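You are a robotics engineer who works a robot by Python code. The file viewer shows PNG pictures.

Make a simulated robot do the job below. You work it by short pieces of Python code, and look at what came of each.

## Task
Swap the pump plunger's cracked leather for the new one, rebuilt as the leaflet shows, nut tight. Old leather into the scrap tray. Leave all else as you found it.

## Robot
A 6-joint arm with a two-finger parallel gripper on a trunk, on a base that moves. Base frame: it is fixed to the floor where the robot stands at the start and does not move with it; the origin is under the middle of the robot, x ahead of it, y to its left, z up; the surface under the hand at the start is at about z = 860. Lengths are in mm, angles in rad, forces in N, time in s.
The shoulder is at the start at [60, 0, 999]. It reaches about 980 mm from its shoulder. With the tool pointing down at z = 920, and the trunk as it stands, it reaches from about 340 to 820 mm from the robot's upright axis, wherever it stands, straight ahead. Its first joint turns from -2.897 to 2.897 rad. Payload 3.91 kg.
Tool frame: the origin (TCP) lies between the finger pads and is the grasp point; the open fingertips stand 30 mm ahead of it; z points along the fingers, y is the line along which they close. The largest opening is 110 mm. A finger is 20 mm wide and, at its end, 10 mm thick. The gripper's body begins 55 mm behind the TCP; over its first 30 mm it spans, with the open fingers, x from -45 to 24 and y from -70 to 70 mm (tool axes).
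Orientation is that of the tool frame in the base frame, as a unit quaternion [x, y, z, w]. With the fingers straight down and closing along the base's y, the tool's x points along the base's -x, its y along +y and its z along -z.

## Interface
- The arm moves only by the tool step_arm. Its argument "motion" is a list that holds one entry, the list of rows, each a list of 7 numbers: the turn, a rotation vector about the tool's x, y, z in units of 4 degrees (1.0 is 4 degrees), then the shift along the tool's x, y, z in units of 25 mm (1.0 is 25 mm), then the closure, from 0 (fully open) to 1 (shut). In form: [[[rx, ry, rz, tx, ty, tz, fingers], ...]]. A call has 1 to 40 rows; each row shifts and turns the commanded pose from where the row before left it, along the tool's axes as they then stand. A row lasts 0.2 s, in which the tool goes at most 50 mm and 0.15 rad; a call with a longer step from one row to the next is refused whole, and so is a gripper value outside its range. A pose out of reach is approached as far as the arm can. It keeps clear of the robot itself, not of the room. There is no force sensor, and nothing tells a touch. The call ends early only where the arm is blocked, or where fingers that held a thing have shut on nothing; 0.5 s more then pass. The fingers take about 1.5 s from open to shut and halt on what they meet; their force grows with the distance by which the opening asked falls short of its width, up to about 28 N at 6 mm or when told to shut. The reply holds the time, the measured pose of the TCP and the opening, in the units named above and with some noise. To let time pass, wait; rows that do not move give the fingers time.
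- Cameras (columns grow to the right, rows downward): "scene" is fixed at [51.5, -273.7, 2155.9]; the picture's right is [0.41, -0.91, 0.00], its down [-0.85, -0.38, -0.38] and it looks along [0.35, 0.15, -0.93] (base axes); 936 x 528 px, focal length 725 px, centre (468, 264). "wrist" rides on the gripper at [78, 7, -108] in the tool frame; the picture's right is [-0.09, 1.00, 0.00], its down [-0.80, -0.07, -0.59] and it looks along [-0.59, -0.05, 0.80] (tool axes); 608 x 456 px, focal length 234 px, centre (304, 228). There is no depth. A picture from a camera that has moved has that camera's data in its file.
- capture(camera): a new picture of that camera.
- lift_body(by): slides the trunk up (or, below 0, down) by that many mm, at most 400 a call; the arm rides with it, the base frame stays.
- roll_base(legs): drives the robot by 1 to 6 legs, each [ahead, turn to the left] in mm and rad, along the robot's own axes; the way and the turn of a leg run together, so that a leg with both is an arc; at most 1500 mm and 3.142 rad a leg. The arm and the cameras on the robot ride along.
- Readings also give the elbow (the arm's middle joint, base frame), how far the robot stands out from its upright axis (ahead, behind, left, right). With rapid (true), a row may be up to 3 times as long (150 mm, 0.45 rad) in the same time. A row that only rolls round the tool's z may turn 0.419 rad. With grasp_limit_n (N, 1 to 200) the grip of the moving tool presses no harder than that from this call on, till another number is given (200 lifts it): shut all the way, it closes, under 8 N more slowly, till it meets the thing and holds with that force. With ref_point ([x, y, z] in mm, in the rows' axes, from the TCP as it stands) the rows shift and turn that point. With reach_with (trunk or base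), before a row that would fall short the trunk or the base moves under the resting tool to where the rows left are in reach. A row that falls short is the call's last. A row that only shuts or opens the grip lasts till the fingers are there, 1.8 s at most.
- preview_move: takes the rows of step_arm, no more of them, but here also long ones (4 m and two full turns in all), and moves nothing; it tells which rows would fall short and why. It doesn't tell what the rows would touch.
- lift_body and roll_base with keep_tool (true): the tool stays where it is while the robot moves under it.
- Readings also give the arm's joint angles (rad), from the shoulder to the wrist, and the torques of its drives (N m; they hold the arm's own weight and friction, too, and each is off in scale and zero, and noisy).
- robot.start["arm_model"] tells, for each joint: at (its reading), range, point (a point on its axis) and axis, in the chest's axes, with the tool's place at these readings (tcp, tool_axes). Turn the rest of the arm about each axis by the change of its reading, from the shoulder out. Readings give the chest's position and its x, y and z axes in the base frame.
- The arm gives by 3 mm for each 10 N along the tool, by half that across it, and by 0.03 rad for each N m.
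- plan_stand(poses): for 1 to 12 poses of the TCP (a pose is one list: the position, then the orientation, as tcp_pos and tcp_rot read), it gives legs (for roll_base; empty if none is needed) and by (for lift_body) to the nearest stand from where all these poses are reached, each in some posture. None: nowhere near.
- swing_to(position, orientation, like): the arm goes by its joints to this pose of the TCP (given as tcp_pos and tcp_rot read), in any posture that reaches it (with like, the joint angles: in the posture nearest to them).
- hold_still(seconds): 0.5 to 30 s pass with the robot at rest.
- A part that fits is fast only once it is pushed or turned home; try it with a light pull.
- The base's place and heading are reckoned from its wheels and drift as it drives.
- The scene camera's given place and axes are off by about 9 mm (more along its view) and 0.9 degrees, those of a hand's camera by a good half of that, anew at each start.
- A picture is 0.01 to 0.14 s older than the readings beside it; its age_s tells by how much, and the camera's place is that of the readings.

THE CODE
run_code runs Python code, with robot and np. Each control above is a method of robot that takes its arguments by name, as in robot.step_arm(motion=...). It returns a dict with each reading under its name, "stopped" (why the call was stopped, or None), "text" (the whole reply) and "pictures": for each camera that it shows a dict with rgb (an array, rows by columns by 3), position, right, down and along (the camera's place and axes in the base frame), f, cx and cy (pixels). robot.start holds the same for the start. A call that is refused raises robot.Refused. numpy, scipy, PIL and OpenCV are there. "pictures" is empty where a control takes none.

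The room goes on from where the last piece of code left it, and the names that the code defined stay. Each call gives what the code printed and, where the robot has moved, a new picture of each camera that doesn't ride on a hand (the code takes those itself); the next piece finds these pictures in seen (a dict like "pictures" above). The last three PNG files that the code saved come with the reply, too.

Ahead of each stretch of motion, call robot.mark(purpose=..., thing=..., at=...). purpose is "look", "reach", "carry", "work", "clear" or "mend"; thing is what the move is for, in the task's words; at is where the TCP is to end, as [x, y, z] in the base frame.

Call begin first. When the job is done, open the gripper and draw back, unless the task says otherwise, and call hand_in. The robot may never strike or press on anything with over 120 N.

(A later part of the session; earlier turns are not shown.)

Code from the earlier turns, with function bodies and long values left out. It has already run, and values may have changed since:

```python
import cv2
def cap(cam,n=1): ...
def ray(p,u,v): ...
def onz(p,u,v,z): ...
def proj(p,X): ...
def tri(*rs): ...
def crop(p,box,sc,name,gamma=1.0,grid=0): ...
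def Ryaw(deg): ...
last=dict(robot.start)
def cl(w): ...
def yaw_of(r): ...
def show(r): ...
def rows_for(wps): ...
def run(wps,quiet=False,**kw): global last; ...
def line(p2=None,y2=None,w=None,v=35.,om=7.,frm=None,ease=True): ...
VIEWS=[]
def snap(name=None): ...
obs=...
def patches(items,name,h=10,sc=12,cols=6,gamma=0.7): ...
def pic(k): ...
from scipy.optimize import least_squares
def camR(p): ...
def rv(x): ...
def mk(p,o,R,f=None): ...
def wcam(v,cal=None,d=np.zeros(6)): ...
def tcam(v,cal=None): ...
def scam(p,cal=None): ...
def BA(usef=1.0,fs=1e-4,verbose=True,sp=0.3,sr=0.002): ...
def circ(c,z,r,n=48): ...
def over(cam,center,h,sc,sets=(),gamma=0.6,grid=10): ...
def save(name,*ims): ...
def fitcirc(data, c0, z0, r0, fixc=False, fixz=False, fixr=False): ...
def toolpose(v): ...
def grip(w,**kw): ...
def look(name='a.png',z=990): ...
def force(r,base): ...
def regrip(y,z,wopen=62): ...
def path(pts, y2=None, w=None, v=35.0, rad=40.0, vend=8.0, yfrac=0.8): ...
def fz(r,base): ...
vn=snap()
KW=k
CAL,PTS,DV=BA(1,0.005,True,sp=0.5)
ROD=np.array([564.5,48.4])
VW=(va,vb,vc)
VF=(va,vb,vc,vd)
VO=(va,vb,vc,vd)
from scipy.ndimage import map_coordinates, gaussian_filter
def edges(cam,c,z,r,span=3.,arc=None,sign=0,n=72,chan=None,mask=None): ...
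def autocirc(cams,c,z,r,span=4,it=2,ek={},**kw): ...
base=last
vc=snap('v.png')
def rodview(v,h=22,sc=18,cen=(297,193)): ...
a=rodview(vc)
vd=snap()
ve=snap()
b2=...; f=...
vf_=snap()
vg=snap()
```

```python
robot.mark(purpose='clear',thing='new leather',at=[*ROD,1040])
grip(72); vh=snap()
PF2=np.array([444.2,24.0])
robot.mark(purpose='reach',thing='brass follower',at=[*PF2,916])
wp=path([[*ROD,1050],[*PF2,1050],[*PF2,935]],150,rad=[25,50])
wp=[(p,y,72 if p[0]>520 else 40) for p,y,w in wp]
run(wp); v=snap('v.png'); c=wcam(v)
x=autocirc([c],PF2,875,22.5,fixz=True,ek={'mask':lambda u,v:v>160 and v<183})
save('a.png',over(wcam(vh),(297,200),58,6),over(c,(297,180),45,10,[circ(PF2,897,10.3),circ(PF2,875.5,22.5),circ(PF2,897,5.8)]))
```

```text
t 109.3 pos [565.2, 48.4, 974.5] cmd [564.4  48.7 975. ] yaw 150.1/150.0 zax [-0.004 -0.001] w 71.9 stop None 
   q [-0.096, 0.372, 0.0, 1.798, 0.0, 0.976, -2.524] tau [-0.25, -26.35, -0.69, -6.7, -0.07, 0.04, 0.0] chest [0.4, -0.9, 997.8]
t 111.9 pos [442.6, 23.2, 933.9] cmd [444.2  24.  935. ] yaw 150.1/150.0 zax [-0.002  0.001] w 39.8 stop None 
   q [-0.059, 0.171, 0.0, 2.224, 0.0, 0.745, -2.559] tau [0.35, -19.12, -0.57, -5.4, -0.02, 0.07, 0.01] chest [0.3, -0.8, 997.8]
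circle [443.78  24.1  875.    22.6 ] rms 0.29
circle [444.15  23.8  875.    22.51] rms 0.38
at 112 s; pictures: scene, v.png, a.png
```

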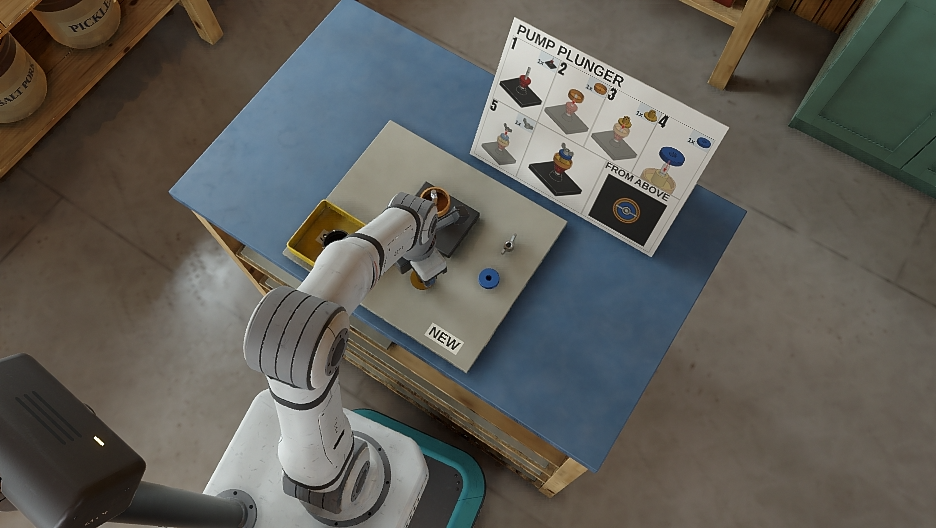

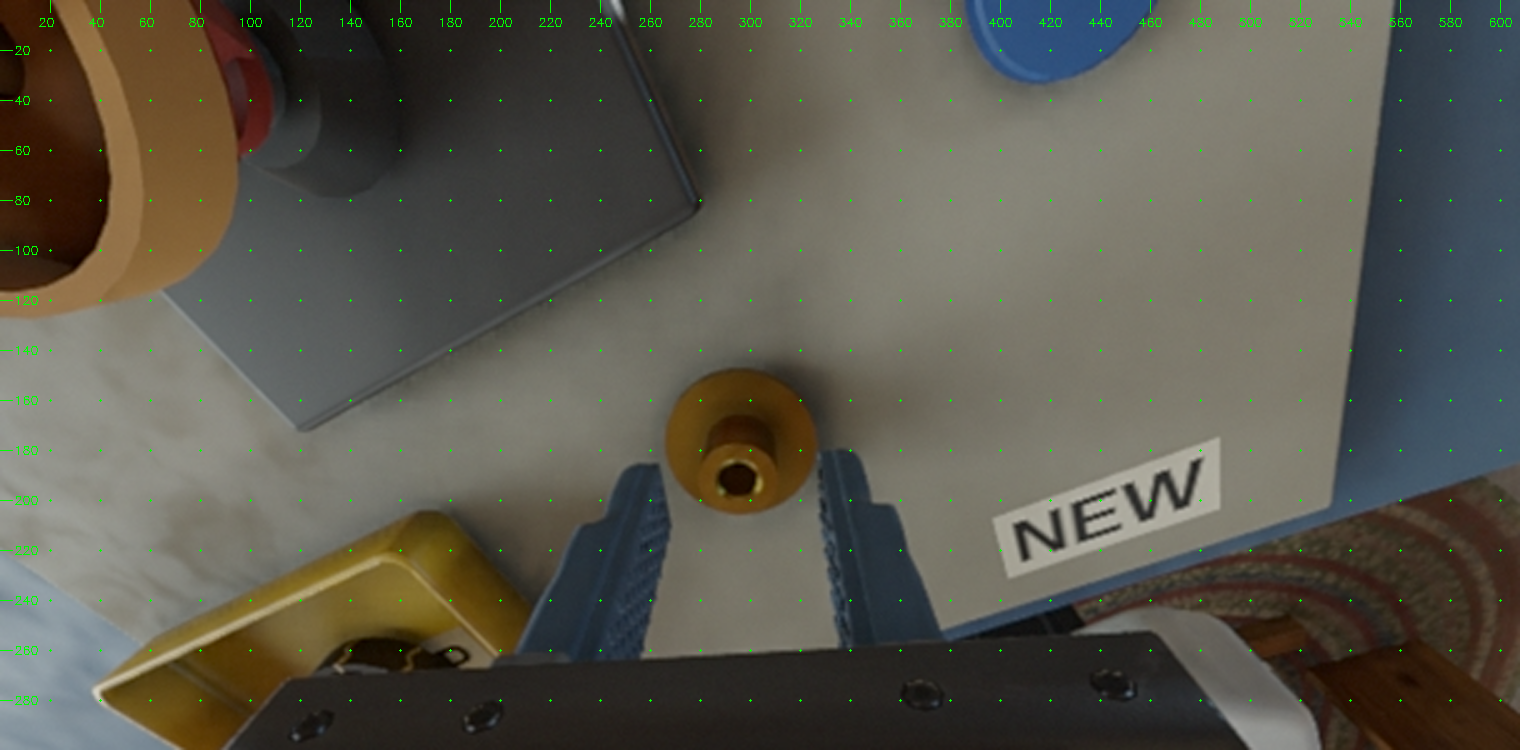

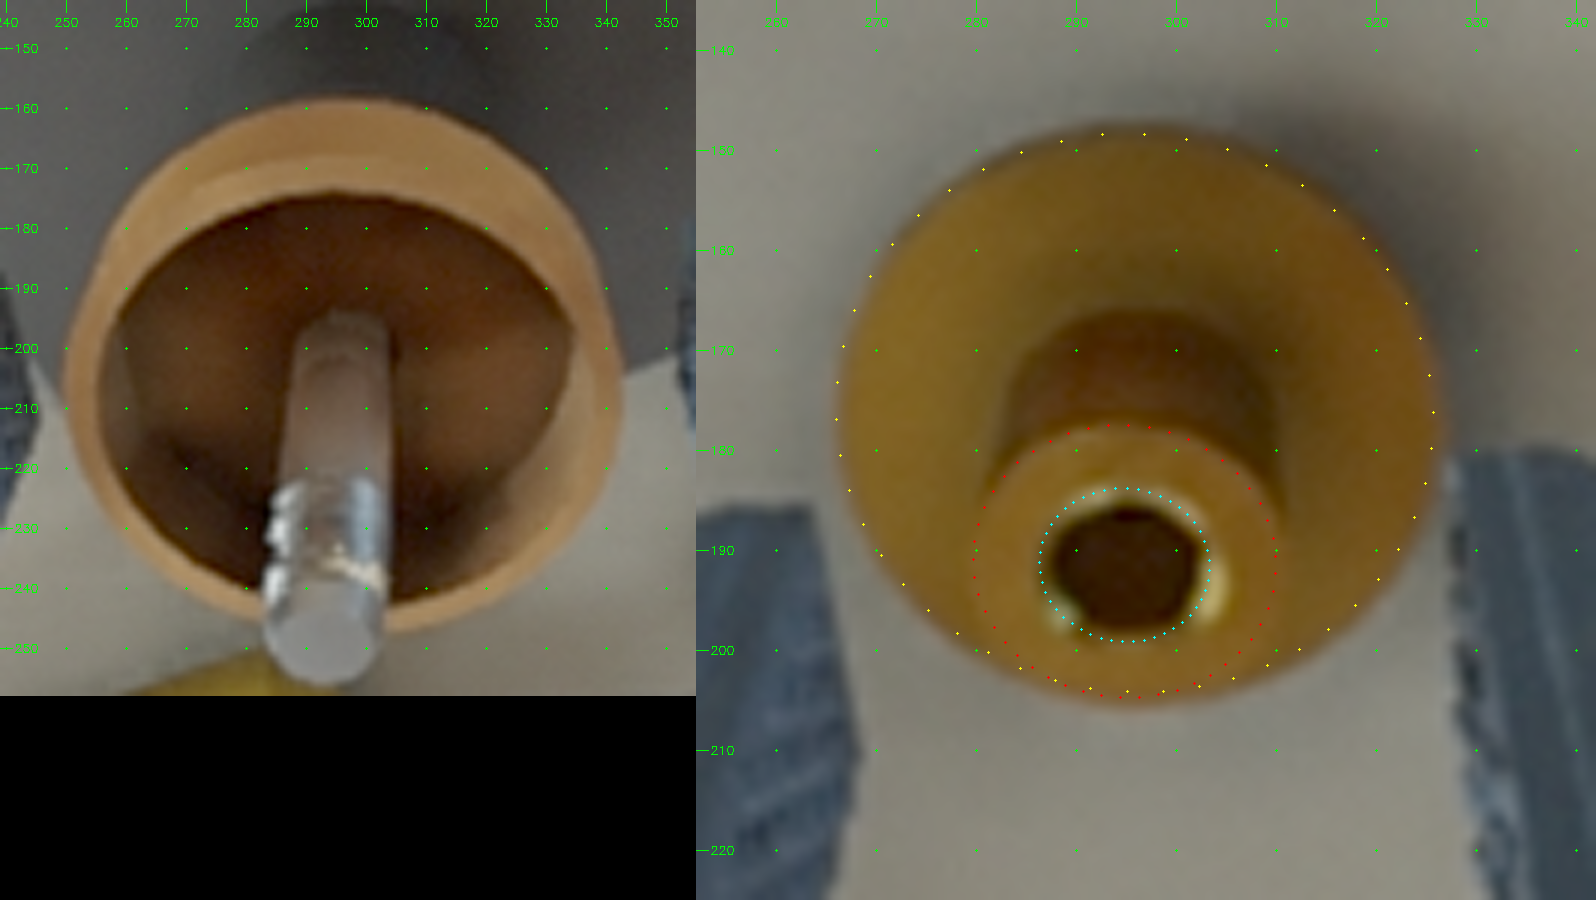

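```python
VREF=vd
run(line([444.3,24.0,916.7],w=34,v=10)); va=snap()
grip(0); vb=snap(); GF2=last
robot.mark(purpose='carry',thing='brass follower',at=[*ROD,995])
run(path([[*PF2,1065],[564.4,49.0,1065],[564.4,49.0,1046]],150,rad=[50,15],vend=4)); base=last; vc=snap('v.png')
save('a.png',*[over(tcam(v),(297,175),52,5.5) for v in (VF[3],vb,vc)])
def leather_xy(v,mask,z=962.5):
    c=wcam(v); x=autocirc([c],ROD,z,24.3,ek={'sign':1,'mask':mask},fixz=True,fixr=True); return x[:2]
print('leather seen now'); leather_xy(vc,lambda u,v:v<160)
print('leather at release'); leather_xy(vh,lambda u,v:v<192 or (v>215 and abs(u-294)>14 and u<320)); print('rod at release',onz(wcam(vh),293.2,250,995.6))
for v in (VF[3],vb,vc): autocirc([tcam(v)],[0,0],45,22.5,ek={'mask':lambda u,v:v<180},fixz=True,fixr=True)
```

```text
t 113.0 pos [442.7, 23.5, 916.9] cmd [444.3  24.  916.7] yaw 150.1/150.0 zax [-0.002  0.001] w 33.8 stop None 
   q [-0.063, 0.206, 0.0, 2.241, -0.002, 0.693, -2.555] tau [0.69, -18.85, -0.29, -5.34, -0.07, 0.07, -0.07] chest [0.3, -0.8, 997.8]
t 113.7 pos [442.9, 23.5, 916.7] cmd [444.3  24.  916.7] yaw 150.0/150.0 zax [-0.001 -0.002] w 20.0 stop None 
   q [-0.063, 0.208, 0.0, 2.241, -0.002, 0.693, -2.555] tau [0.18, -18.97, -0.66, -5.12, -0.06, 0.14, 0.0] chest [0.3, -0.8, 997.8]
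t 116.2 pos [564.6, 48.3, 1047.5] cmd [ 564.4   49.  1046. ] yaw 150.0/150.0 zax [ 0. -0.] w 20.0 stop None 
   q [-0.096, 0.3, 0.0, 1.695, 0.0, 1.147, -2.524] tau [0.43, -25.99, -0.49, -7.68, 0.02, -0.02, -0.02] chest [0.5, -0.9, 997.8]
leather seen now
circle [562.99  48.9  962.5   24.3 ] rms 0.13
circle [562.95  48.86 962.5   24.3 ] rms 0.11
leather at release
circle [564.46  47.93 962.5   24.3 ] rms 0.17
circle [564.42  47.91 962.5   24.3 ] rms 0.19
rod at release [564.53717172  48.62598007 995.6       ]
circle [-0.11 -0.44 45.   22.5 ] rms 0.89
circle [-0.14 -0.38 45.   22.5 ] rms 0.56
circle [-0.64 -0.19 45.   22.5 ] rms 0.27
circle [-0.64 -0.18 45.   22.5 ] rms 0.21
circle [-0.52 -0.47 45.   22.5 ] rms 1.52
circle [-0.32 -0.21 45.   22.5 ] rms 0.52
at 116 s; pictures: scene, v.png, a.png
```

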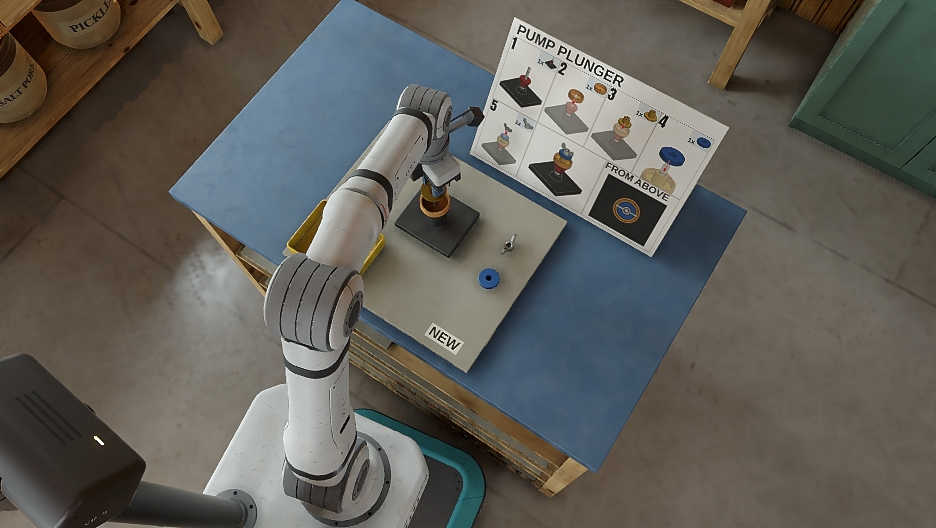

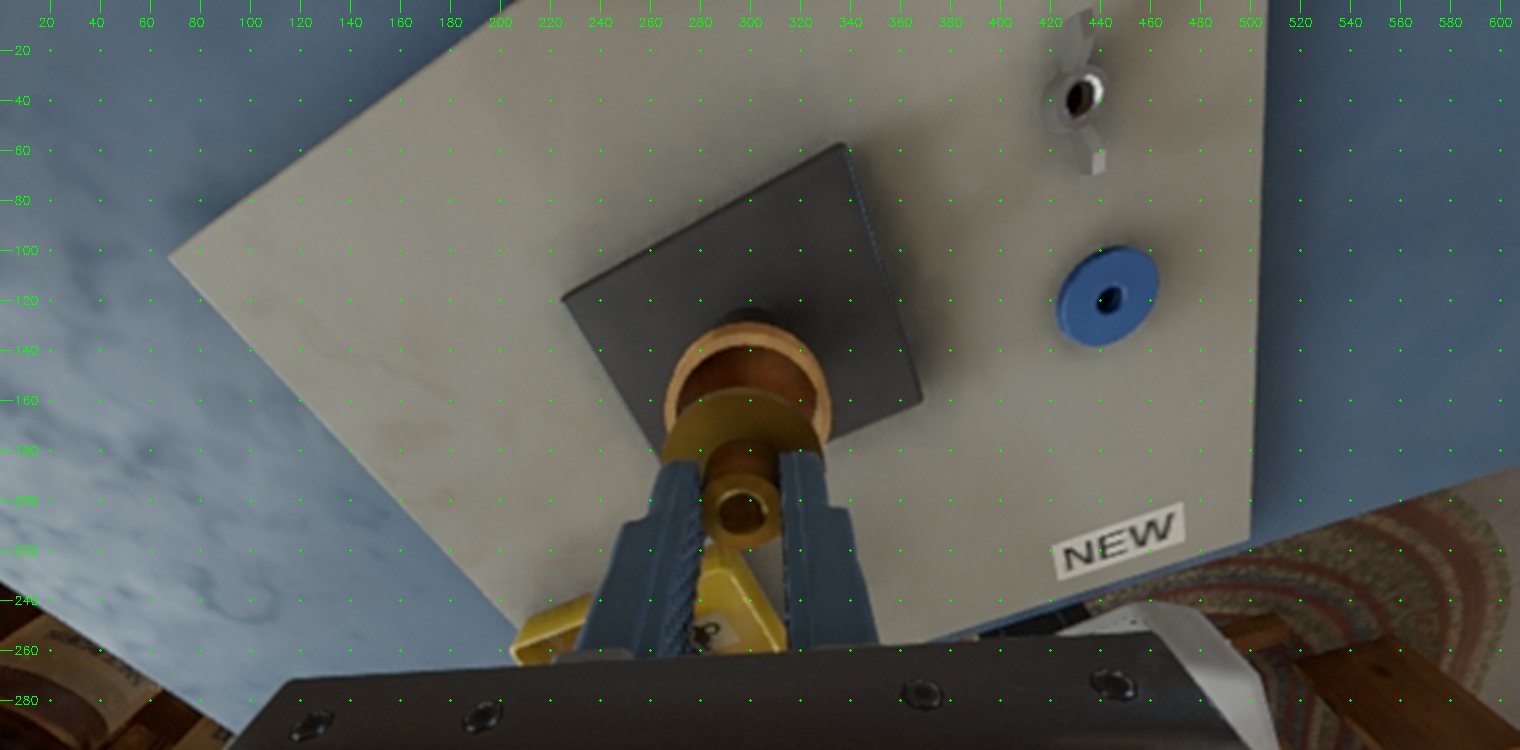

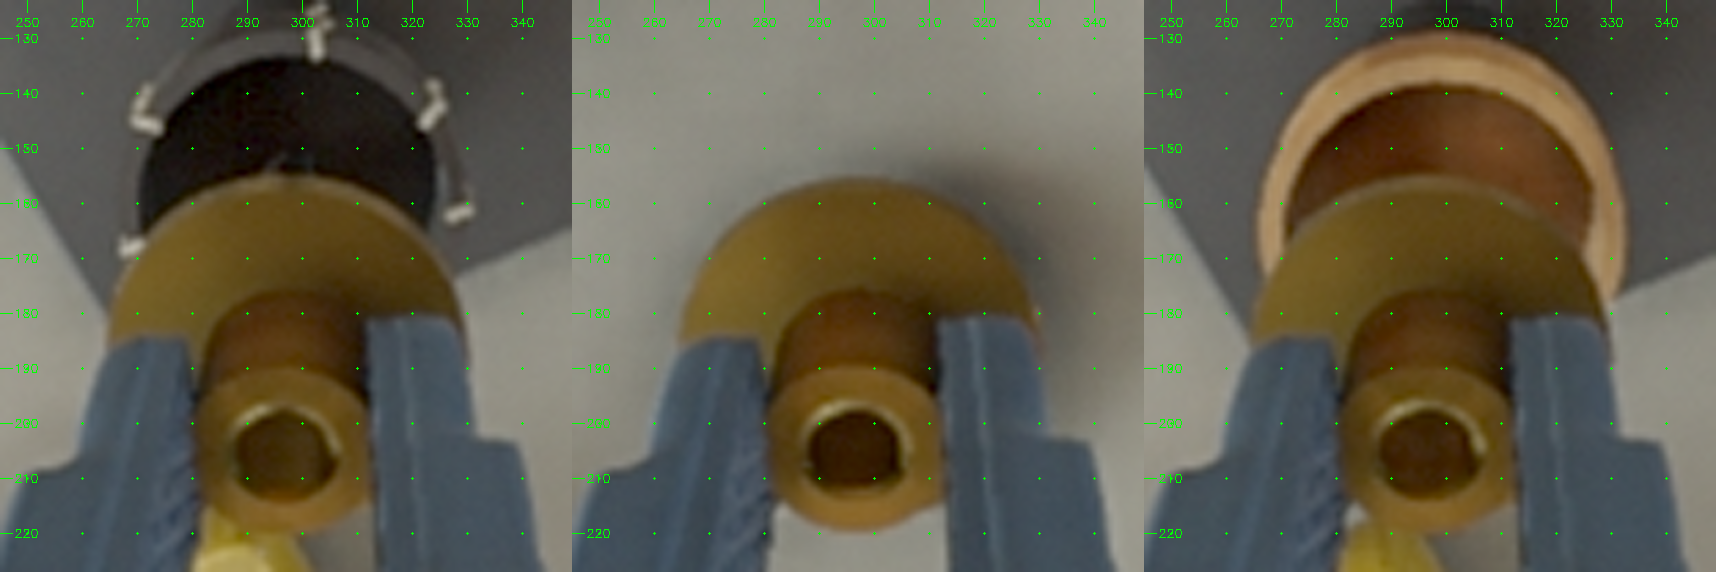

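```python
REFC=wcam(VIEWS[KW],d=DV[KW])
FE=[onz(REFC,*obs[KW][n],PTS[n][2]) for n in ('mFL','mNR','pFL','pFR','pNR','N1','N2','N3','N4')]
def ortho(cam,X,h=14,res=0.5):
    g=np.arange(-h,h+0.01,res); xx,yy=np.meshgrid(g,g)
    P=proj(cam,np.stack([X[0]+xx,X[1]+yy,X[2]+0*xx],-1))
    im=np.log(cam['rgb'][...,0]+10)
    return map_coordinates(im,[P[...,1]-.5,P[...,0]-.5],order=3).astype(np.float32)
def vpose(v,verbose=True):
    c=wcam(v); px=[];XX=[]
    for X in FE:
        A=ortho(REFC,X,10);B=ortho(c,X,14)
        W=np.float32([[1,0,8],[0,1,8]])
        try: cc,W=cv2.findTransformECC(A,B,W,cv2.MOTION_TRANSLATION,(3,50,1e-5),None,3)
        except Exception: continue
        d=(W[:,2]-8)*0.5
        if cc>0.93 and np.abs(d).max()<4: px.append(proj(c,X+[d[0],d[1],0]));XX.append(X)
    px=np.array(px);XX=np.array(XX)
    s=least_squares(lambda d:np.r_[((proj(wcam(v,d=d),XX)-px)/0.15).ravel(),d[:3]/0.8,d[3:]/0.002],np.zeros(6),x_scale=[1,1,1,.002,.002,.002],loss='soft_l1')
    P,R=toolpose(v);P=P+s.x[:3];R=rv(s.x[3:])@R
    rt=R.T@(PTS['rod']-P)
    if verbose: print('n',len(XX),'rms',(np.sqrt(np.mean(s.fun[:-6]**2))*0.15).round(2),'d',s.x.round(4),'P',P.round(2),'zax',R[:2,2].round(4),'rod in tool',rt.round(2))
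    return s.x,rt
for v in (VREF,ve,VO[2],vc): d,rt=vpose(v)
print('ve rod px pred',proj(wcam(ve,d=vpose(ve,False)[0]),PTS['rod']),'seen (296.9,198.4)')
```

```text
n 9 rms 0.04 d [ 0.196  -0.4605  1.1428 -0.0001  0.0008  0.0019] P [ 565.3    48.11 1033.53] zax [-0.0036 -0.001 ] rod in tool [-0.87  0.2  37.95]
n 9 rms 0.09 d [-0.3079 -0.0248  1.3126 -0.0003  0.0002  0.0017] P [ 565.69   48.   1026.52] zax [-0.0027 -0.0014] rod in tool [-1.31  0.32 30.94]
n 7 rms 0.26 d [-0.2088 -0.4942  0.4943 -0.0008  0.0002  0.002 ] P [564.77  47.28 985.76] zax [-0.0001  0.0014] rod in tool [-0.92 -0.7  -9.82]
n 9 rms 0.1 d [ 0.6337 -0.5036  0.0245 -0.0014  0.0012  0.0027] P [ 565.81   47.39 1047.46] zax [-0.0008 -0.0014] rod in tool [-1.77 -0.15 51.88]
ve rod px pred [297.59179219 197.20266267] seen (296.9,198.4)
at 116 s; pictures: none, as the robot has not moved
```

```python
for v in (*VF,*VW): 
    d,rt=vpose(v); print('   rod px',proj(wcam(v,d=d),PTS['rod']).round(1), v['tcp'])
```

```text
n 8 rms 0.21 d [-0.6616  0.6397  1.2809  0.0014 -0.0002  0.0012] P [565.15  46.54 996.39] zax [-0.0016 -0.0023] rod in tool [-1.62 -1.14  0.81]
   rod px [293.5 224. ] [565.6  46.6 995. ]
n 8 rms 0.21 d [-0.6194 -0.0036  1.3363  0.0006 -0.0004  0.0021] P [564.91  47.65 996.33] zax [-0.0015 -0.0008] rod in tool [-0.85 -0.29  0.75]
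   rod px [294.9 222.9] [564.8  48.3 995.3]
n 7 rms 0.12 d [-1.1347  0.0212  1.2052 -0.0001  0.0012  0.0021] P [ 564.63   47.59 1004.01] zax [-0.0004 -0.0011] rod in tool [-0.65 -0.49  8.43]
   rod px [295. 215.] [ 565.5   48.2 1002.5]
n 9 rms 0.05 d [-0.0154 -0.3338  1.2029 -0.0002  0.0005  0.0014] P [ 564.57   47.31 1057.19] zax [-0.0024 -0.0033] rod in tool [-0.71 -1.01 61.61]
   rod px [296.9 177.2] [ 564.3   48.6 1055.9]
n 8 rms 0.14 d [-0.4947 -0.4989  0.298  -0.0001  0.0001  0.0023] P [ 565.2    47.63 1007.02] zax [-0.0047 -0.0006] rod in tool [-1.08 -0.2  11.45]
   rod px [295.8 212.8] [ 565.    48.5 1006.4]
n 8 rms 0.17 d [-0.2402 -1.2525  0.4452 -0.     -0.0004  0.0011] P [ 565.27   47.74 1007.78] zax [-0.0039 -0.001 ] rod in tool [-1.09 -0.07 12.2 ]
   rod px [296.  212.2] [ 565.    49.7 1006.9]
n 9 rms 0.07 d [-0.6537 -1.0632  0.8024 -0.0015  0.0007  0.0025] P [ 565.14   47.44 1040.67] zax [-0.0047 -0.0011] rod in tool [-1.   -0.51 45.09]
   rod px [296.9 187.2] [ 565.5   49.6 1039.9]
at 116 s; pictures: none, as the robot has not moved
```

```python
run([(np.array([563.7,49.3,1043.5]),150,0)]+line([563.7,49.3,1036],v=3,frm=([563.7,49.3,1043.5],150,0),ease=False)); f=fz(last,base); ve=snap(); vpose(ve)
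if f<5:
    run(line([564.0,49.0,1018],v=8)); f=fz(last,base)
    if f<7:
        run(line([564.2,48.8,999],v=8)); f=fz(last,base); b2=last
        if f<7:
            run(line([564.2,48.8,993],v=4)); fz(last,b2)
vf_=snap()
save('a.png',*[over(tcam(v),(297,185),52,5.5) for v in (ve,vf_,VF[1])])
```

```text
t 117.3 pos [564.3, 48.3, 1035.8] cmd [ 563.7   49.3 1036. ] yaw 150.0/150.0 zax [0.002 0.001] w 20.0 stop None 
   q [-0.096, 0.304, 0.0, 1.717, 0.0, 1.117, -2.522] tau [0.43, -25.44, -0.43, -6.98, -0.1, 0.59, 0.0] chest [0.5, -0.8, 997.8]
   press 0.4 Fr 2.4 Ft 0.0 tz 0.02
n 9 rms 0.07 d [-0.1182 -0.0523  1.122  -0.0005  0.002   0.0036] P [ 564.68   47.68 1037.51] zax [0.0012 0.0003] rod in tool [-0.69 -0.35 41.92]
t 118.5 pos [564.1, 47.9, 1017.8] cmd [ 564.   49. 1018.] yaw 150.0/150.0 zax [ 0. -0.] w 20.0 stop None 
   q [-0.096, 0.323, 0.0, 1.742, 0.0, 1.077, -2.522] tau [-0.18, -25.12, -0.46, -7.69, -0.09, 0.2, 0.02] chest [0.5, -0.8, 997.8]
   press 0.6 Fr 0.6 Ft -1.2 tz 0.04
t 119.6 pos [563.5, 48.8, 998.2] cmd [564.2  48.8 999. ] yaw 150.0/150.0 zax [ 0. -0.] w 20.0 stop None 
   q [-0.096, 0.342, 0.0, 1.772, 0.0, 1.026, -2.524] tau [0.35, -26.5, -0.53, -6.89, -0.06, 0.26, -0.06] chest [0.5, -0.8, 997.8]
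   press -0.3 Fr 1.4 Ft -0.2 tz -0.04
t 120.5 pos [563.8, 47.6, 995.4] cmd [564.2  48.8 993. ] yaw 150.1/150.0 zax [-0.001 -0.002] w 20.0 stop None 
   q [-0.096, 0.347, 0.0, 1.773, -0.002, 1.019, -2.522] tau [0.09, -20.85, -0.42, -5.35, -0.07, 0.02, -0.03] chest [-0.0, -0.9, 997.9]
   press 9.2 Fr -1.7 Ft -0.5 tz 0.03
at 121 s; pictures: scene, a.png
```

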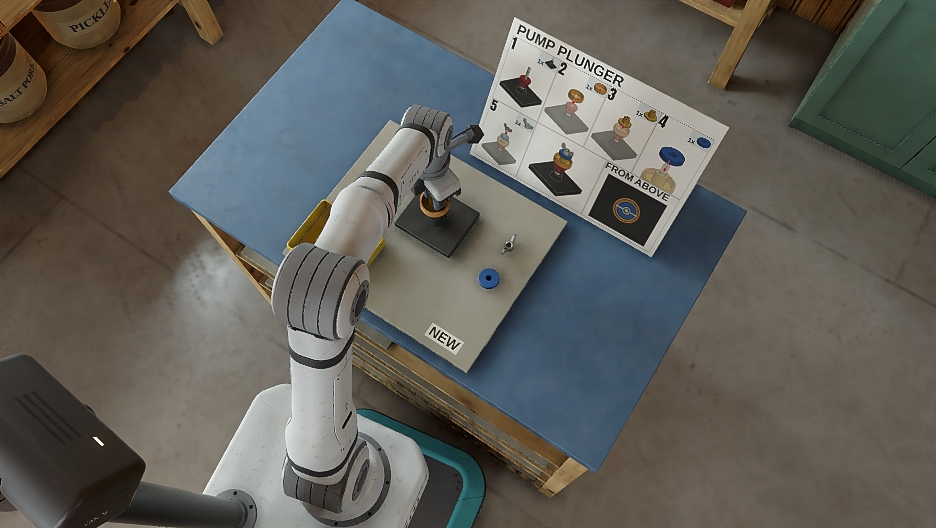

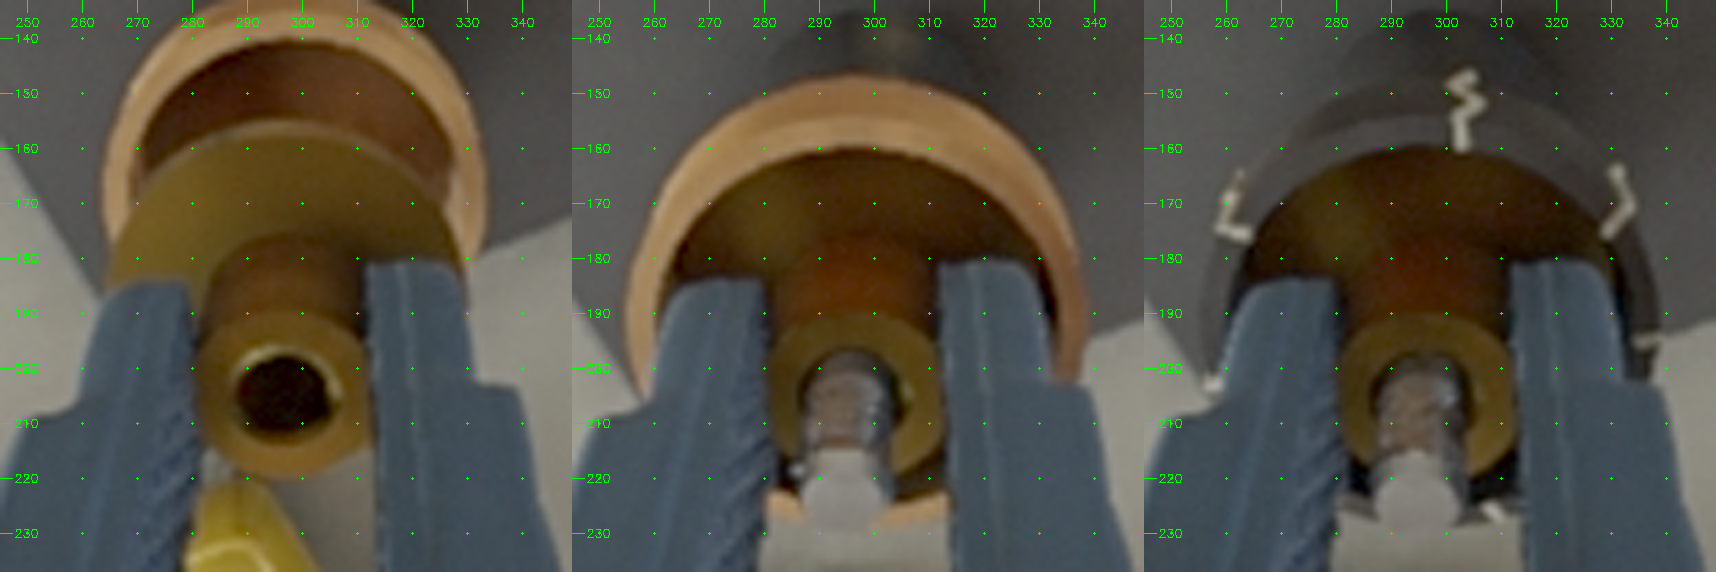

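```python
robot.mark(purpose='clear',thing='brass follower',at=[*ROD,1045])
run([(np.array([564.2,48.8,995.0]),150,29)]*3); vh2=snap()
PW2=np.array([494.2,-92.0])
robot.mark(purpose='reach',thing='blue washer',at=[*PW2,902])
assert last['grip_width']>25
wp=path([[564.2,48.8,1050],[*PW2,1050],[*PW2,918]],150,rad=[20,60])
wp=[(p,y,29 if p[2]<1020 and p[1]>0 else 54) for p,y,w in wp]
run(wp); v=snap('v.png'); c=wcam(v)
x=autocirc([c],PW2,878.5,20,fixz=True,ek={'mask':lambda u,v:v>185 and 275<u<320})
save('a.png',over(wcam(vh2),(297,200),58,6),over(c,(297,185),45,10,[circ(PW2,878.5,20),circ(PW2,870.5,20),circ(PW2,878.5,6)]))
```

```text
t 121.2 pos [563.9, 47.6, 995.0] cmd [564.2  48.8 995. ] yaw 150.1/150.0 zax [-0.001 -0.002] w 28.7 stop None 
   q [-0.096, 0.347, 0.0, 1.775, -0.002, 1.019, -2.522] tau [0.05, -25.57, -0.64, -6.81, -0.03, 0.02, 0.01] chest [0.4, -0.9, 997.8]
t 124.0 pos [493.9, -92.7, 918.2] cmd [494.2 -92.  918. ] yaw 150.1/150.0 zax [-0.002  0.001] w 54.0 stop None 
   q [0.209, 0.321, 0.0, 2.063, -0.002, 0.757, -2.826] tau [-0.57, -22.47, -0.49, -5.47, -0.01, 0.02, 0.05] chest [0.4, -0.9, 997.8]
circle [492.86 -92.5  878.5   19.4 ] rms 0.11
circle [492.83 -92.42 878.5   19.31] rms 0.1
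at 124 s; pictures: scene, v.png, a.png
```

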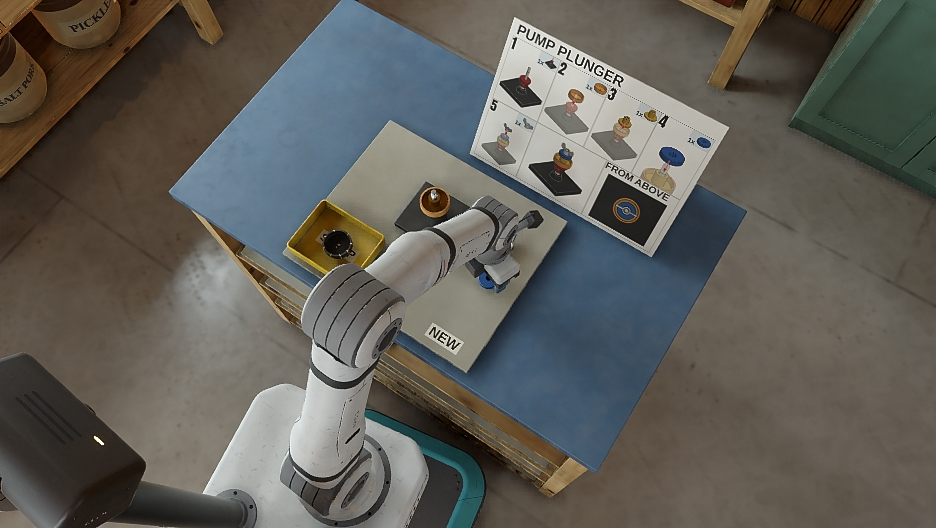

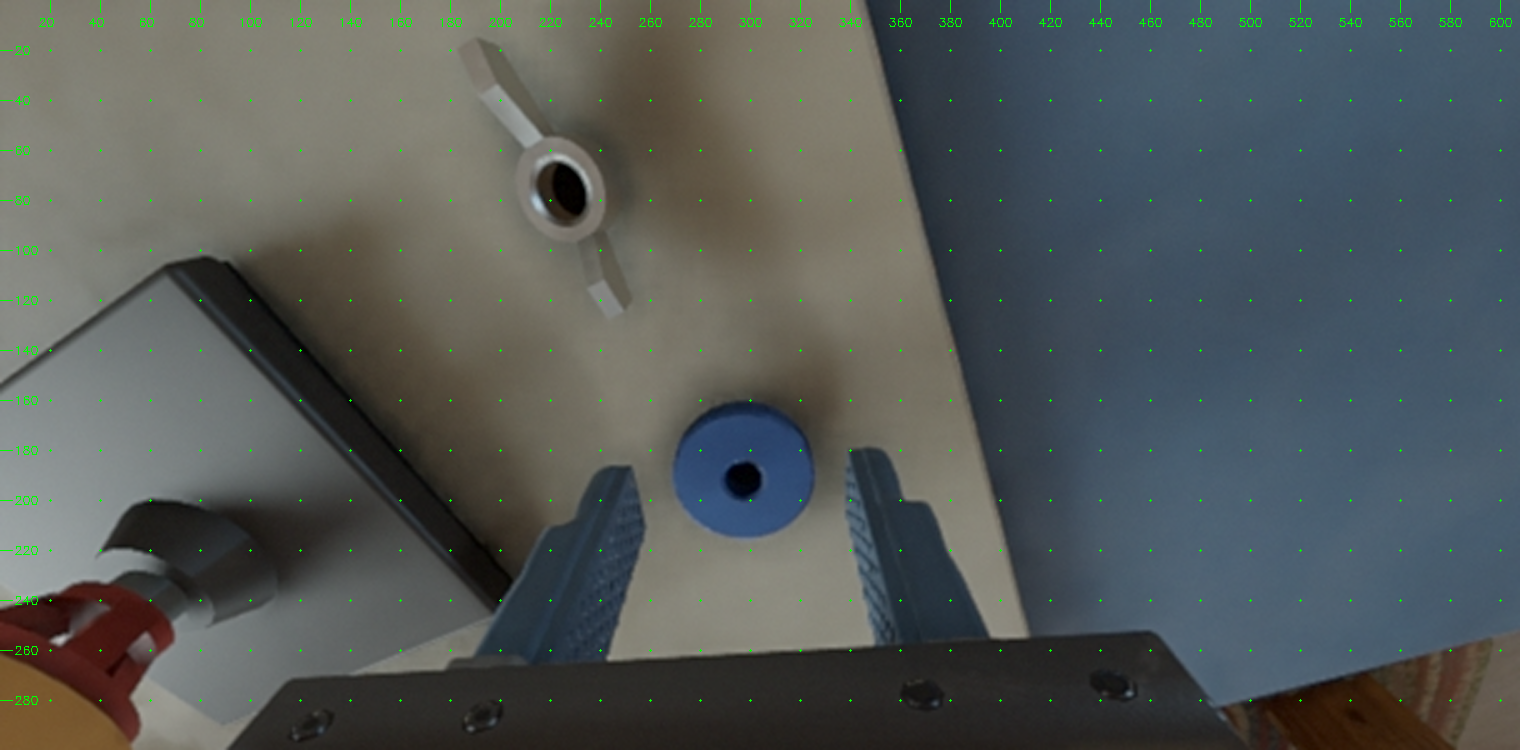

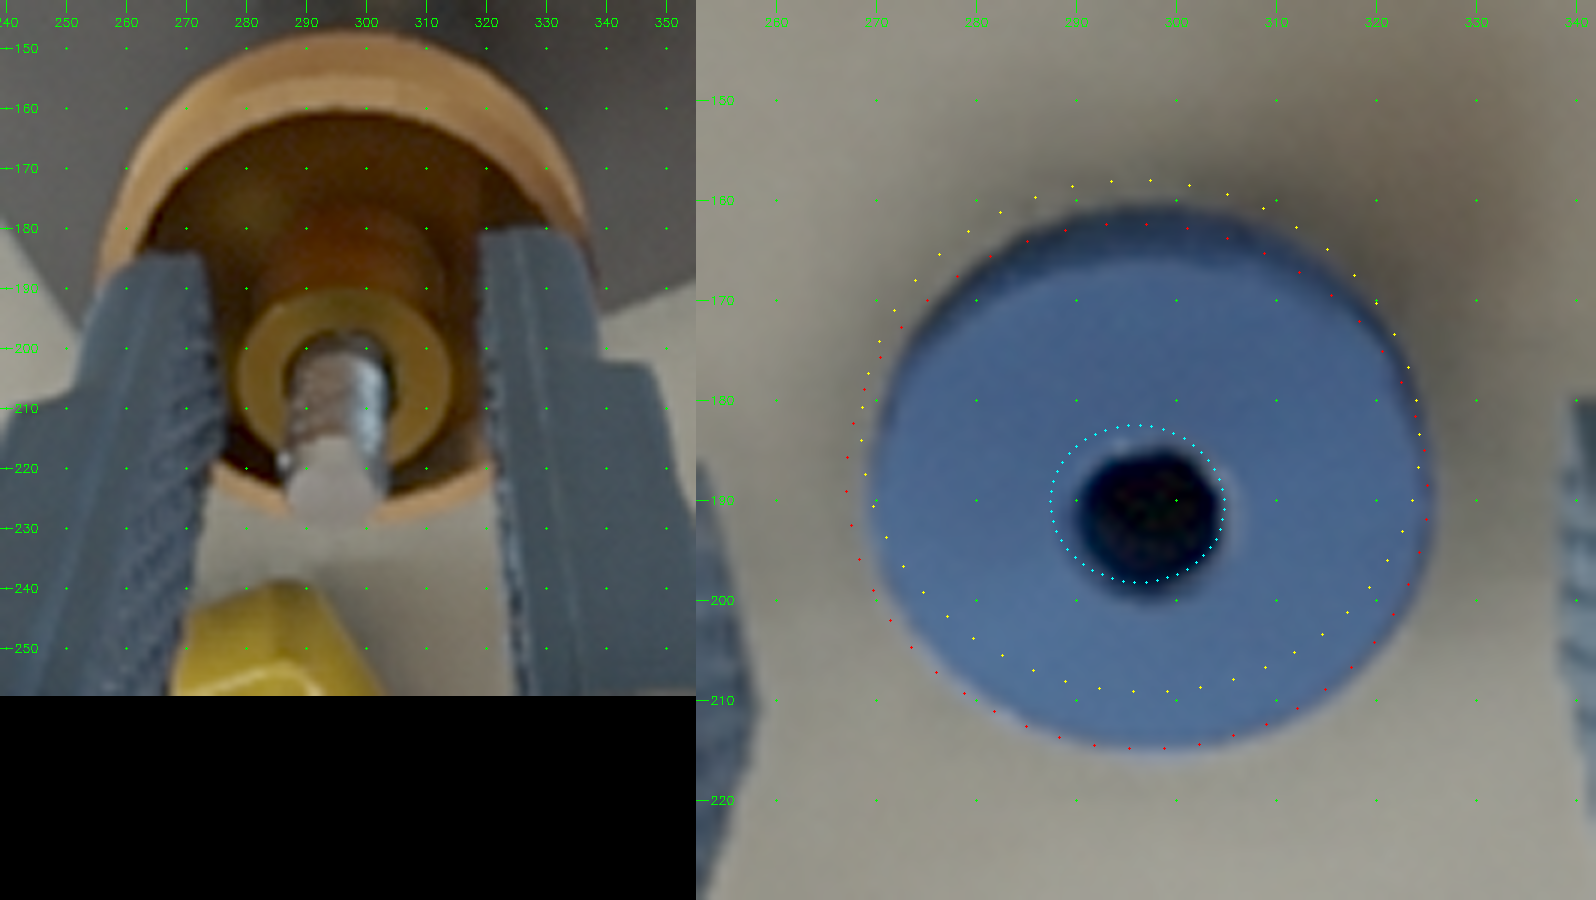

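```python
VNUT=v
run(line([493.5,-92.3,901.4],v=10)); va=snap()
grip(0); vb=snap()
robot.mark(purpose='carry',thing='blue washer',at=[*ROD,1007])
run(path([[493.5,-92.3,1050],[564.1,49.2,1050],[564.1,49.2,1031]],150,rad=[60,15],vend=4)); base=last; vc=snap('v.png'); vpose(vc)
save('a.png',*[over(tcam(v),(297,195),42,7) for v in (vb,vc)],rodview(vc,sc=13))
```

```text
t 124.8 pos [493.1, -93.2, 901.3] cmd [493.5 -92.3 901.4] yaw 150.1/150.0 zax [-0.001 -0.002] w 54.0 stop None 
   q [0.209, 0.347, 0.0, 2.079, -0.002, 0.714, -2.827] tau [0.2, -23.56, -0.6, -4.84, 0.05, 0.16, -0.04] chest [0.2, -0.9, 997.9]
t 126.0 pos [493.4, -93.0, 901.3] cmd [493.5 -92.3 901.4] yaw 150.1/150.0 zax [ 0. -0.] w 36.4 stop None 
   q [0.209, 0.347, 0.0, 2.079, -0.002, 0.714, -2.827] tau [0.05, -22.39, -0.65, -5.65, -0.04, 0.09, -0.01] chest [0.3, -0.9, 997.8]
t 128.7 pos [564.6, 48.2, 1031.7] cmd [ 564.1   49.2 1031. ] yaw 150.1/150.0 zax [-0.002  0.001] w 36.4 stop None 
   q [-0.096, 0.312, 0.0, 1.721, -0.002, 1.108, -2.522] tau [0.27, -24.97, -0.56, -6.99, -0.03, 0.02, -0.06] chest [0.2, -0.8, 997.8]
n 9 rms 0.04 d [-0.2467  0.0795  0.7472 -0.0006  0.0013  0.003 ] P [ 564.91   47.8  1032.18] zax [-0.0014 -0.001 ] rod in tool [-0.76 -0.22 36.6 ]
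centred rod px [297.1 191.8] predicted [296.9 193.2] zt 36.1
at 129 s; pictures: scene, v.png, a.png
```

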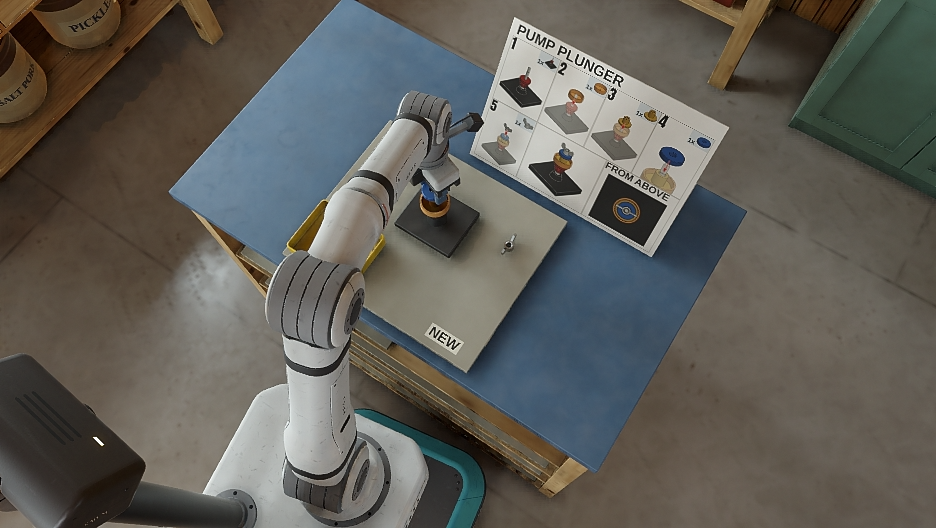

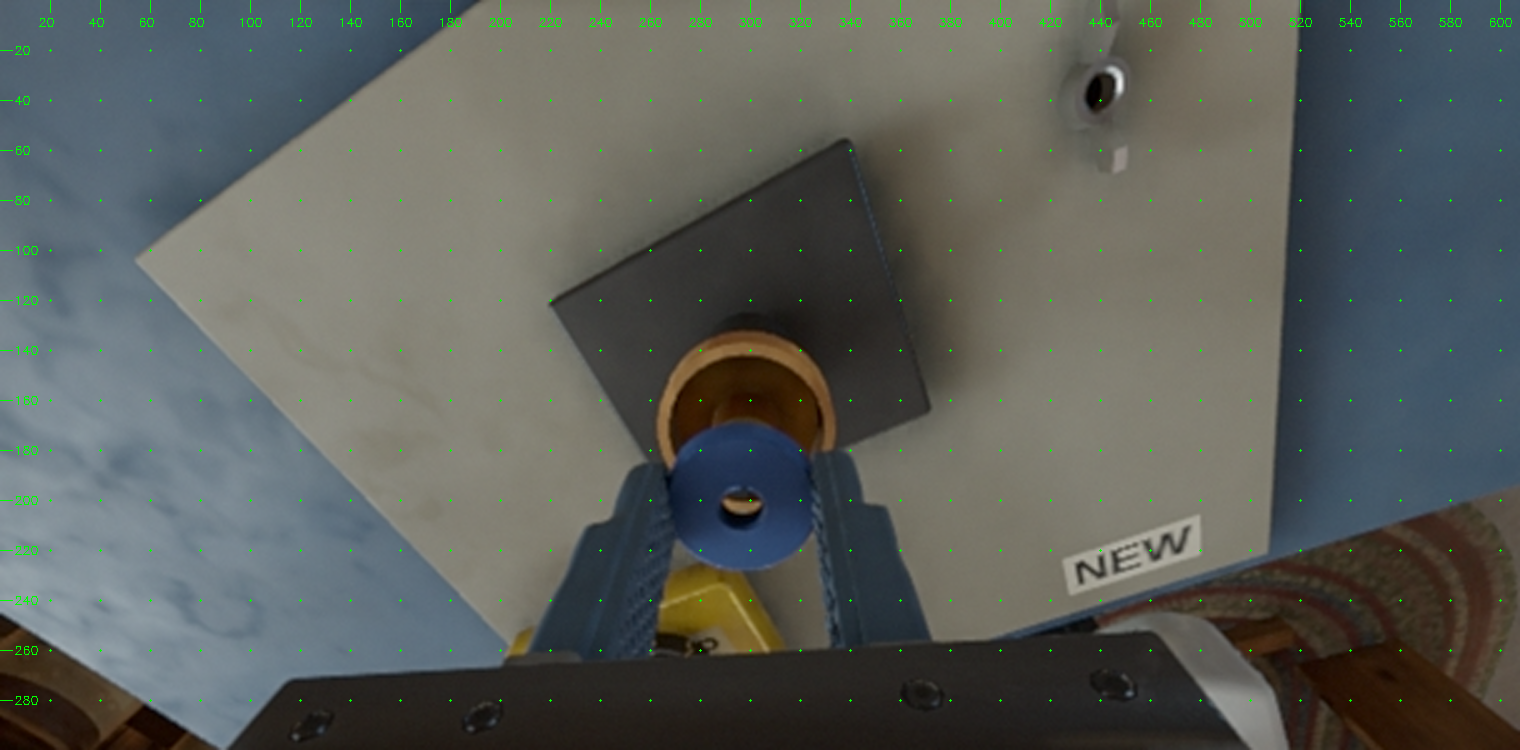

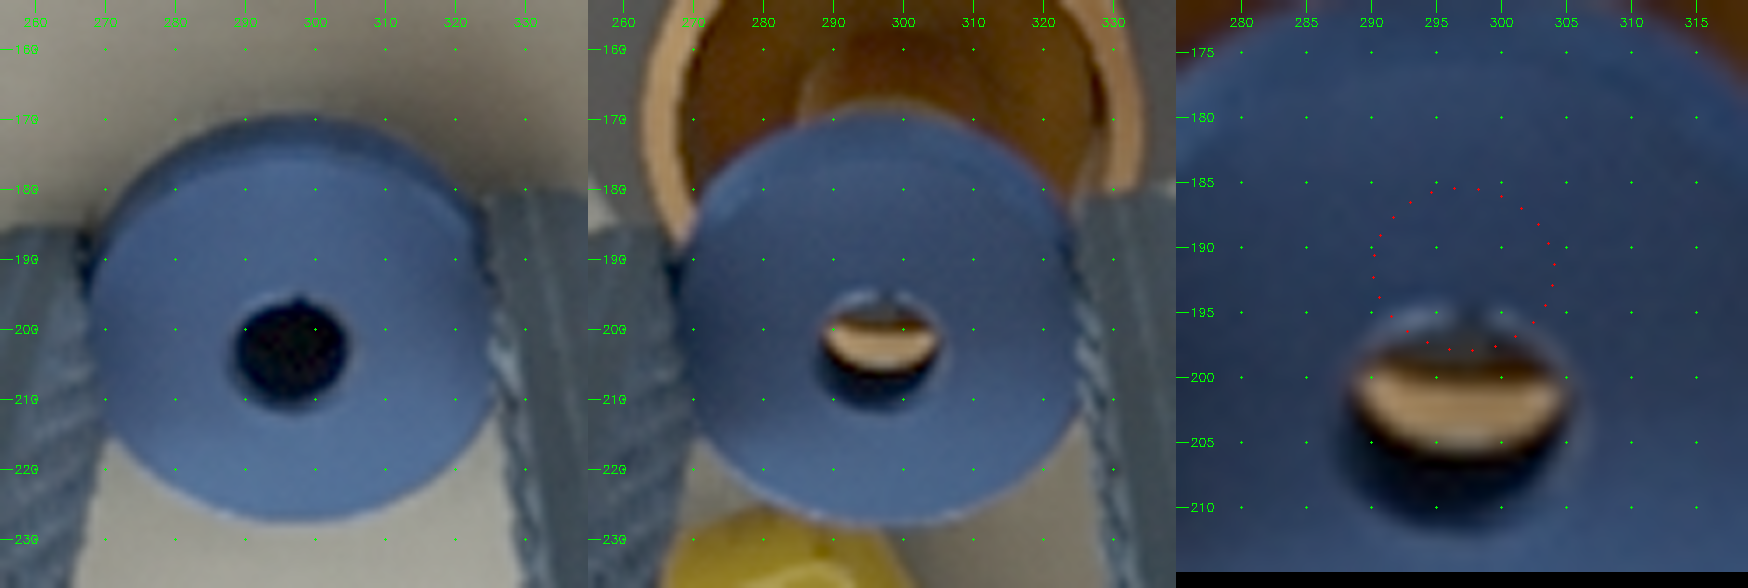

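```python
run(line([564.1,49.2,1021],v=4)); f=fz(last,base); ve=snap()
save('a.png',over(tcam(ve),(297,195),42,7))
if f<4:
    run(line([564.1,49.0,1005.5],v=6)); f=fz(last,base)
    vf_=snap()
    save('a.png',*[over(tcam(v),(297,190),52,5.5) for v in (ve,vf_,VW[1])])
```

```text
t 129.8 pos [565.0, 47.6, 1021.8] cmd [ 564.1   49.2 1021. ] yaw 150.1/150.0 zax [ 0. -0.] w 36.4 stop None 
   q [-0.096, 0.319, 0.0, 1.738, 0.0, 1.082, -2.524] tau [0.29, -24.91, -0.35, -5.99, -0.11, 0.53, 0.06] chest [0.5, -0.8, 997.8]
   press 0.3 Fr 2.2 Ft 0.0 tz 0.12
t 130.8 pos [564.1, 48.1, 1008.4] cmd [ 564.1   49.  1005.5] yaw 150.1/150.0 zax [0.006 0.   ] w 36.4 stop None 
   q [-0.094, 0.332, 0.0, 1.759, 0.0, 1.045, -2.524] tau [0.78, -20.22, -0.38, -3.59, -0.22, 1.09, 0.01] chest [0.3, -0.8, 997.9]
   press 7.5 Fr 4.0 Ft 1.0 tz 0.07
at 131 s; pictures: scene, a.png
```

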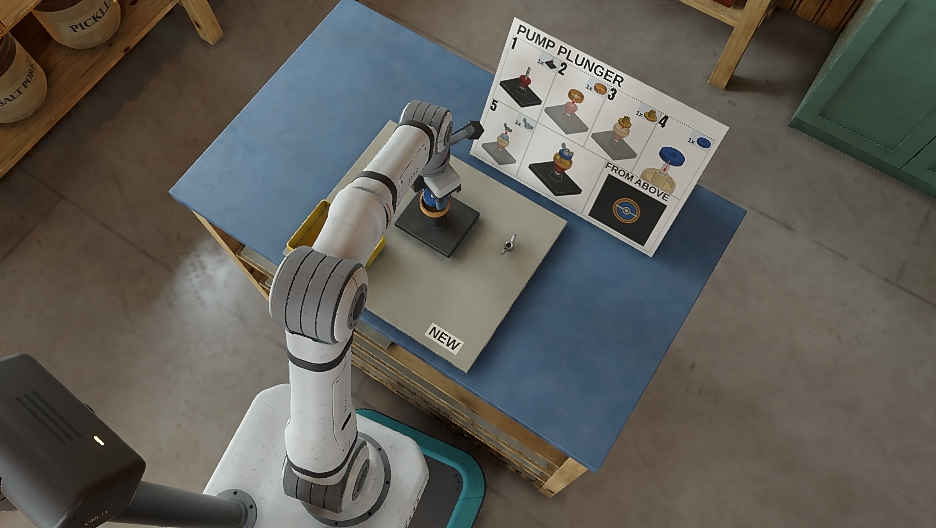

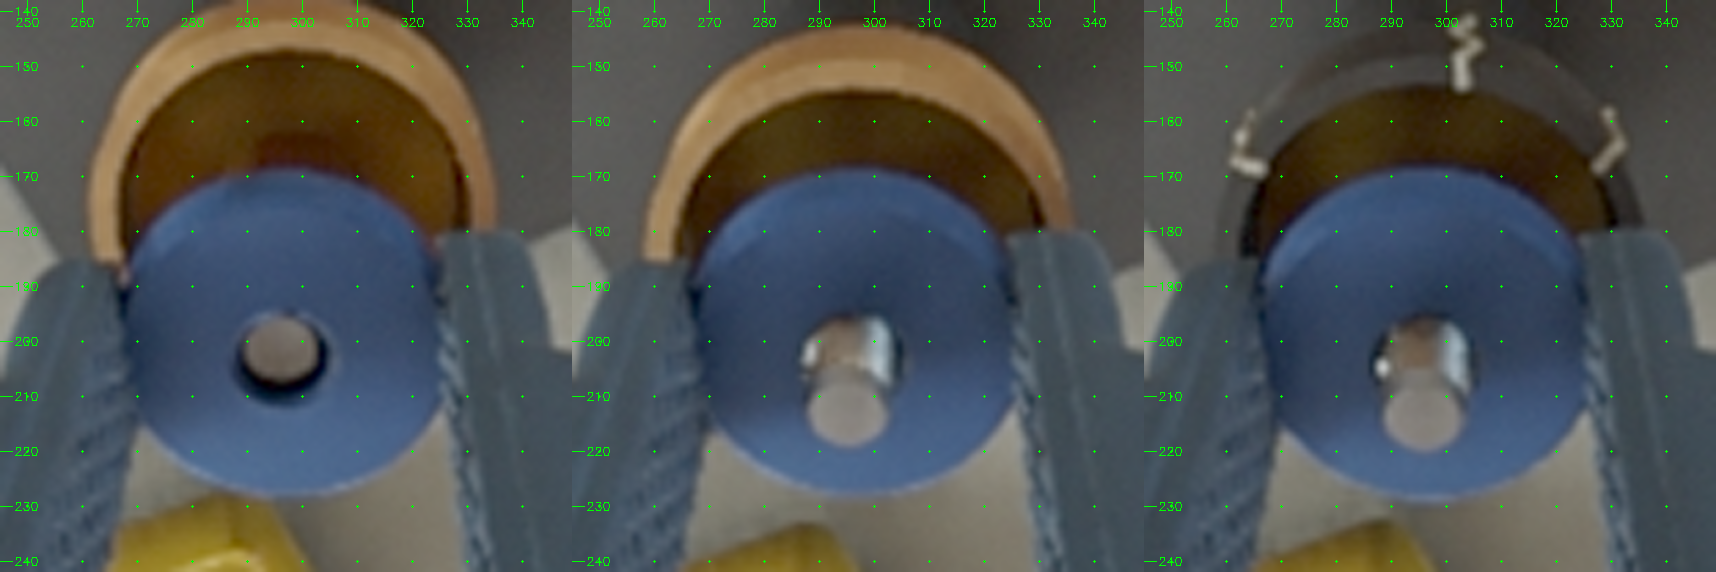

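```python
c=wcam(VNUT); print(onz(c,224.5,75.5,884.5),onz(c,190,19,892),onz(c,244,123,892),onz(wcam(vn),296.3,203.5,884.5))
robot.mark(purpose='clear',thing='blue washer',at=[*ROD,1045])
run([(np.array([564.4,48.8,1007.0]),150,52)]*3); vh3=snap()
assert last['grip_width']>46
PN2=np.array([570.6,-100.2])
robot.mark(purpose='reach',thing='wing nut',at=[*PN2,903])
wp=path([[564.4,48.8,1050],[*PN2,1050],[*PN2,925]],155,rad=[20,60])
wp=[(p,y,52 if p[1]>0 else 36) for p,y,w in wp]
run(wp); v=snap('v.png'); c=wcam(v)
save('a.png',over(wcam(vh3),(297,190),52,5.5),over(wcam(VW[0]),(297,190),52,5.5),over(c,(297,190),40,9,[circ(PN2,884.5,9),circ(PN2,870.5,10),circ(PN2,884.5,5.5)]))
```

```text
[ 568.77996126 -101.75465482  884.5       ] [ 590.38021716 -106.46518473  892.        ] [547.16395928 -96.83845122 892.        ] [ 571.55487179 -101.37421401  884.5       ]
t 131.5 pos [564.4, 47.5, 1006.2] cmd [ 564.4   48.8 1007. ] yaw 150.1/150.0 zax [ 0.004 -0.001] w 52.2 stop None 
   q [-0.094, 0.332, 0.0, 1.765, 0.0, 1.042, -2.524] tau [-0.08, -24.63, -0.39, -7.28, 0.0, 0.12, 0.01] chest [0.3, -0.8, 997.7]
t 134.2 pos [568.8, -100.8, 925.9] cmd [ 570.6 -100.2  925. ] yaw 154.9/155.0 zax [-0.002  0.   ] w 36.0 stop None 
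   q [0.195, 0.463, 0.0, 1.808, 0.0, 0.873, -2.899] tau [-0.03, -27.97, -0.69, -6.0, 0.01, 0.09, -0.01] chest [0.2, -0.9, 997.8]
at 134 s; pictures: scene, v.png, a.png
```

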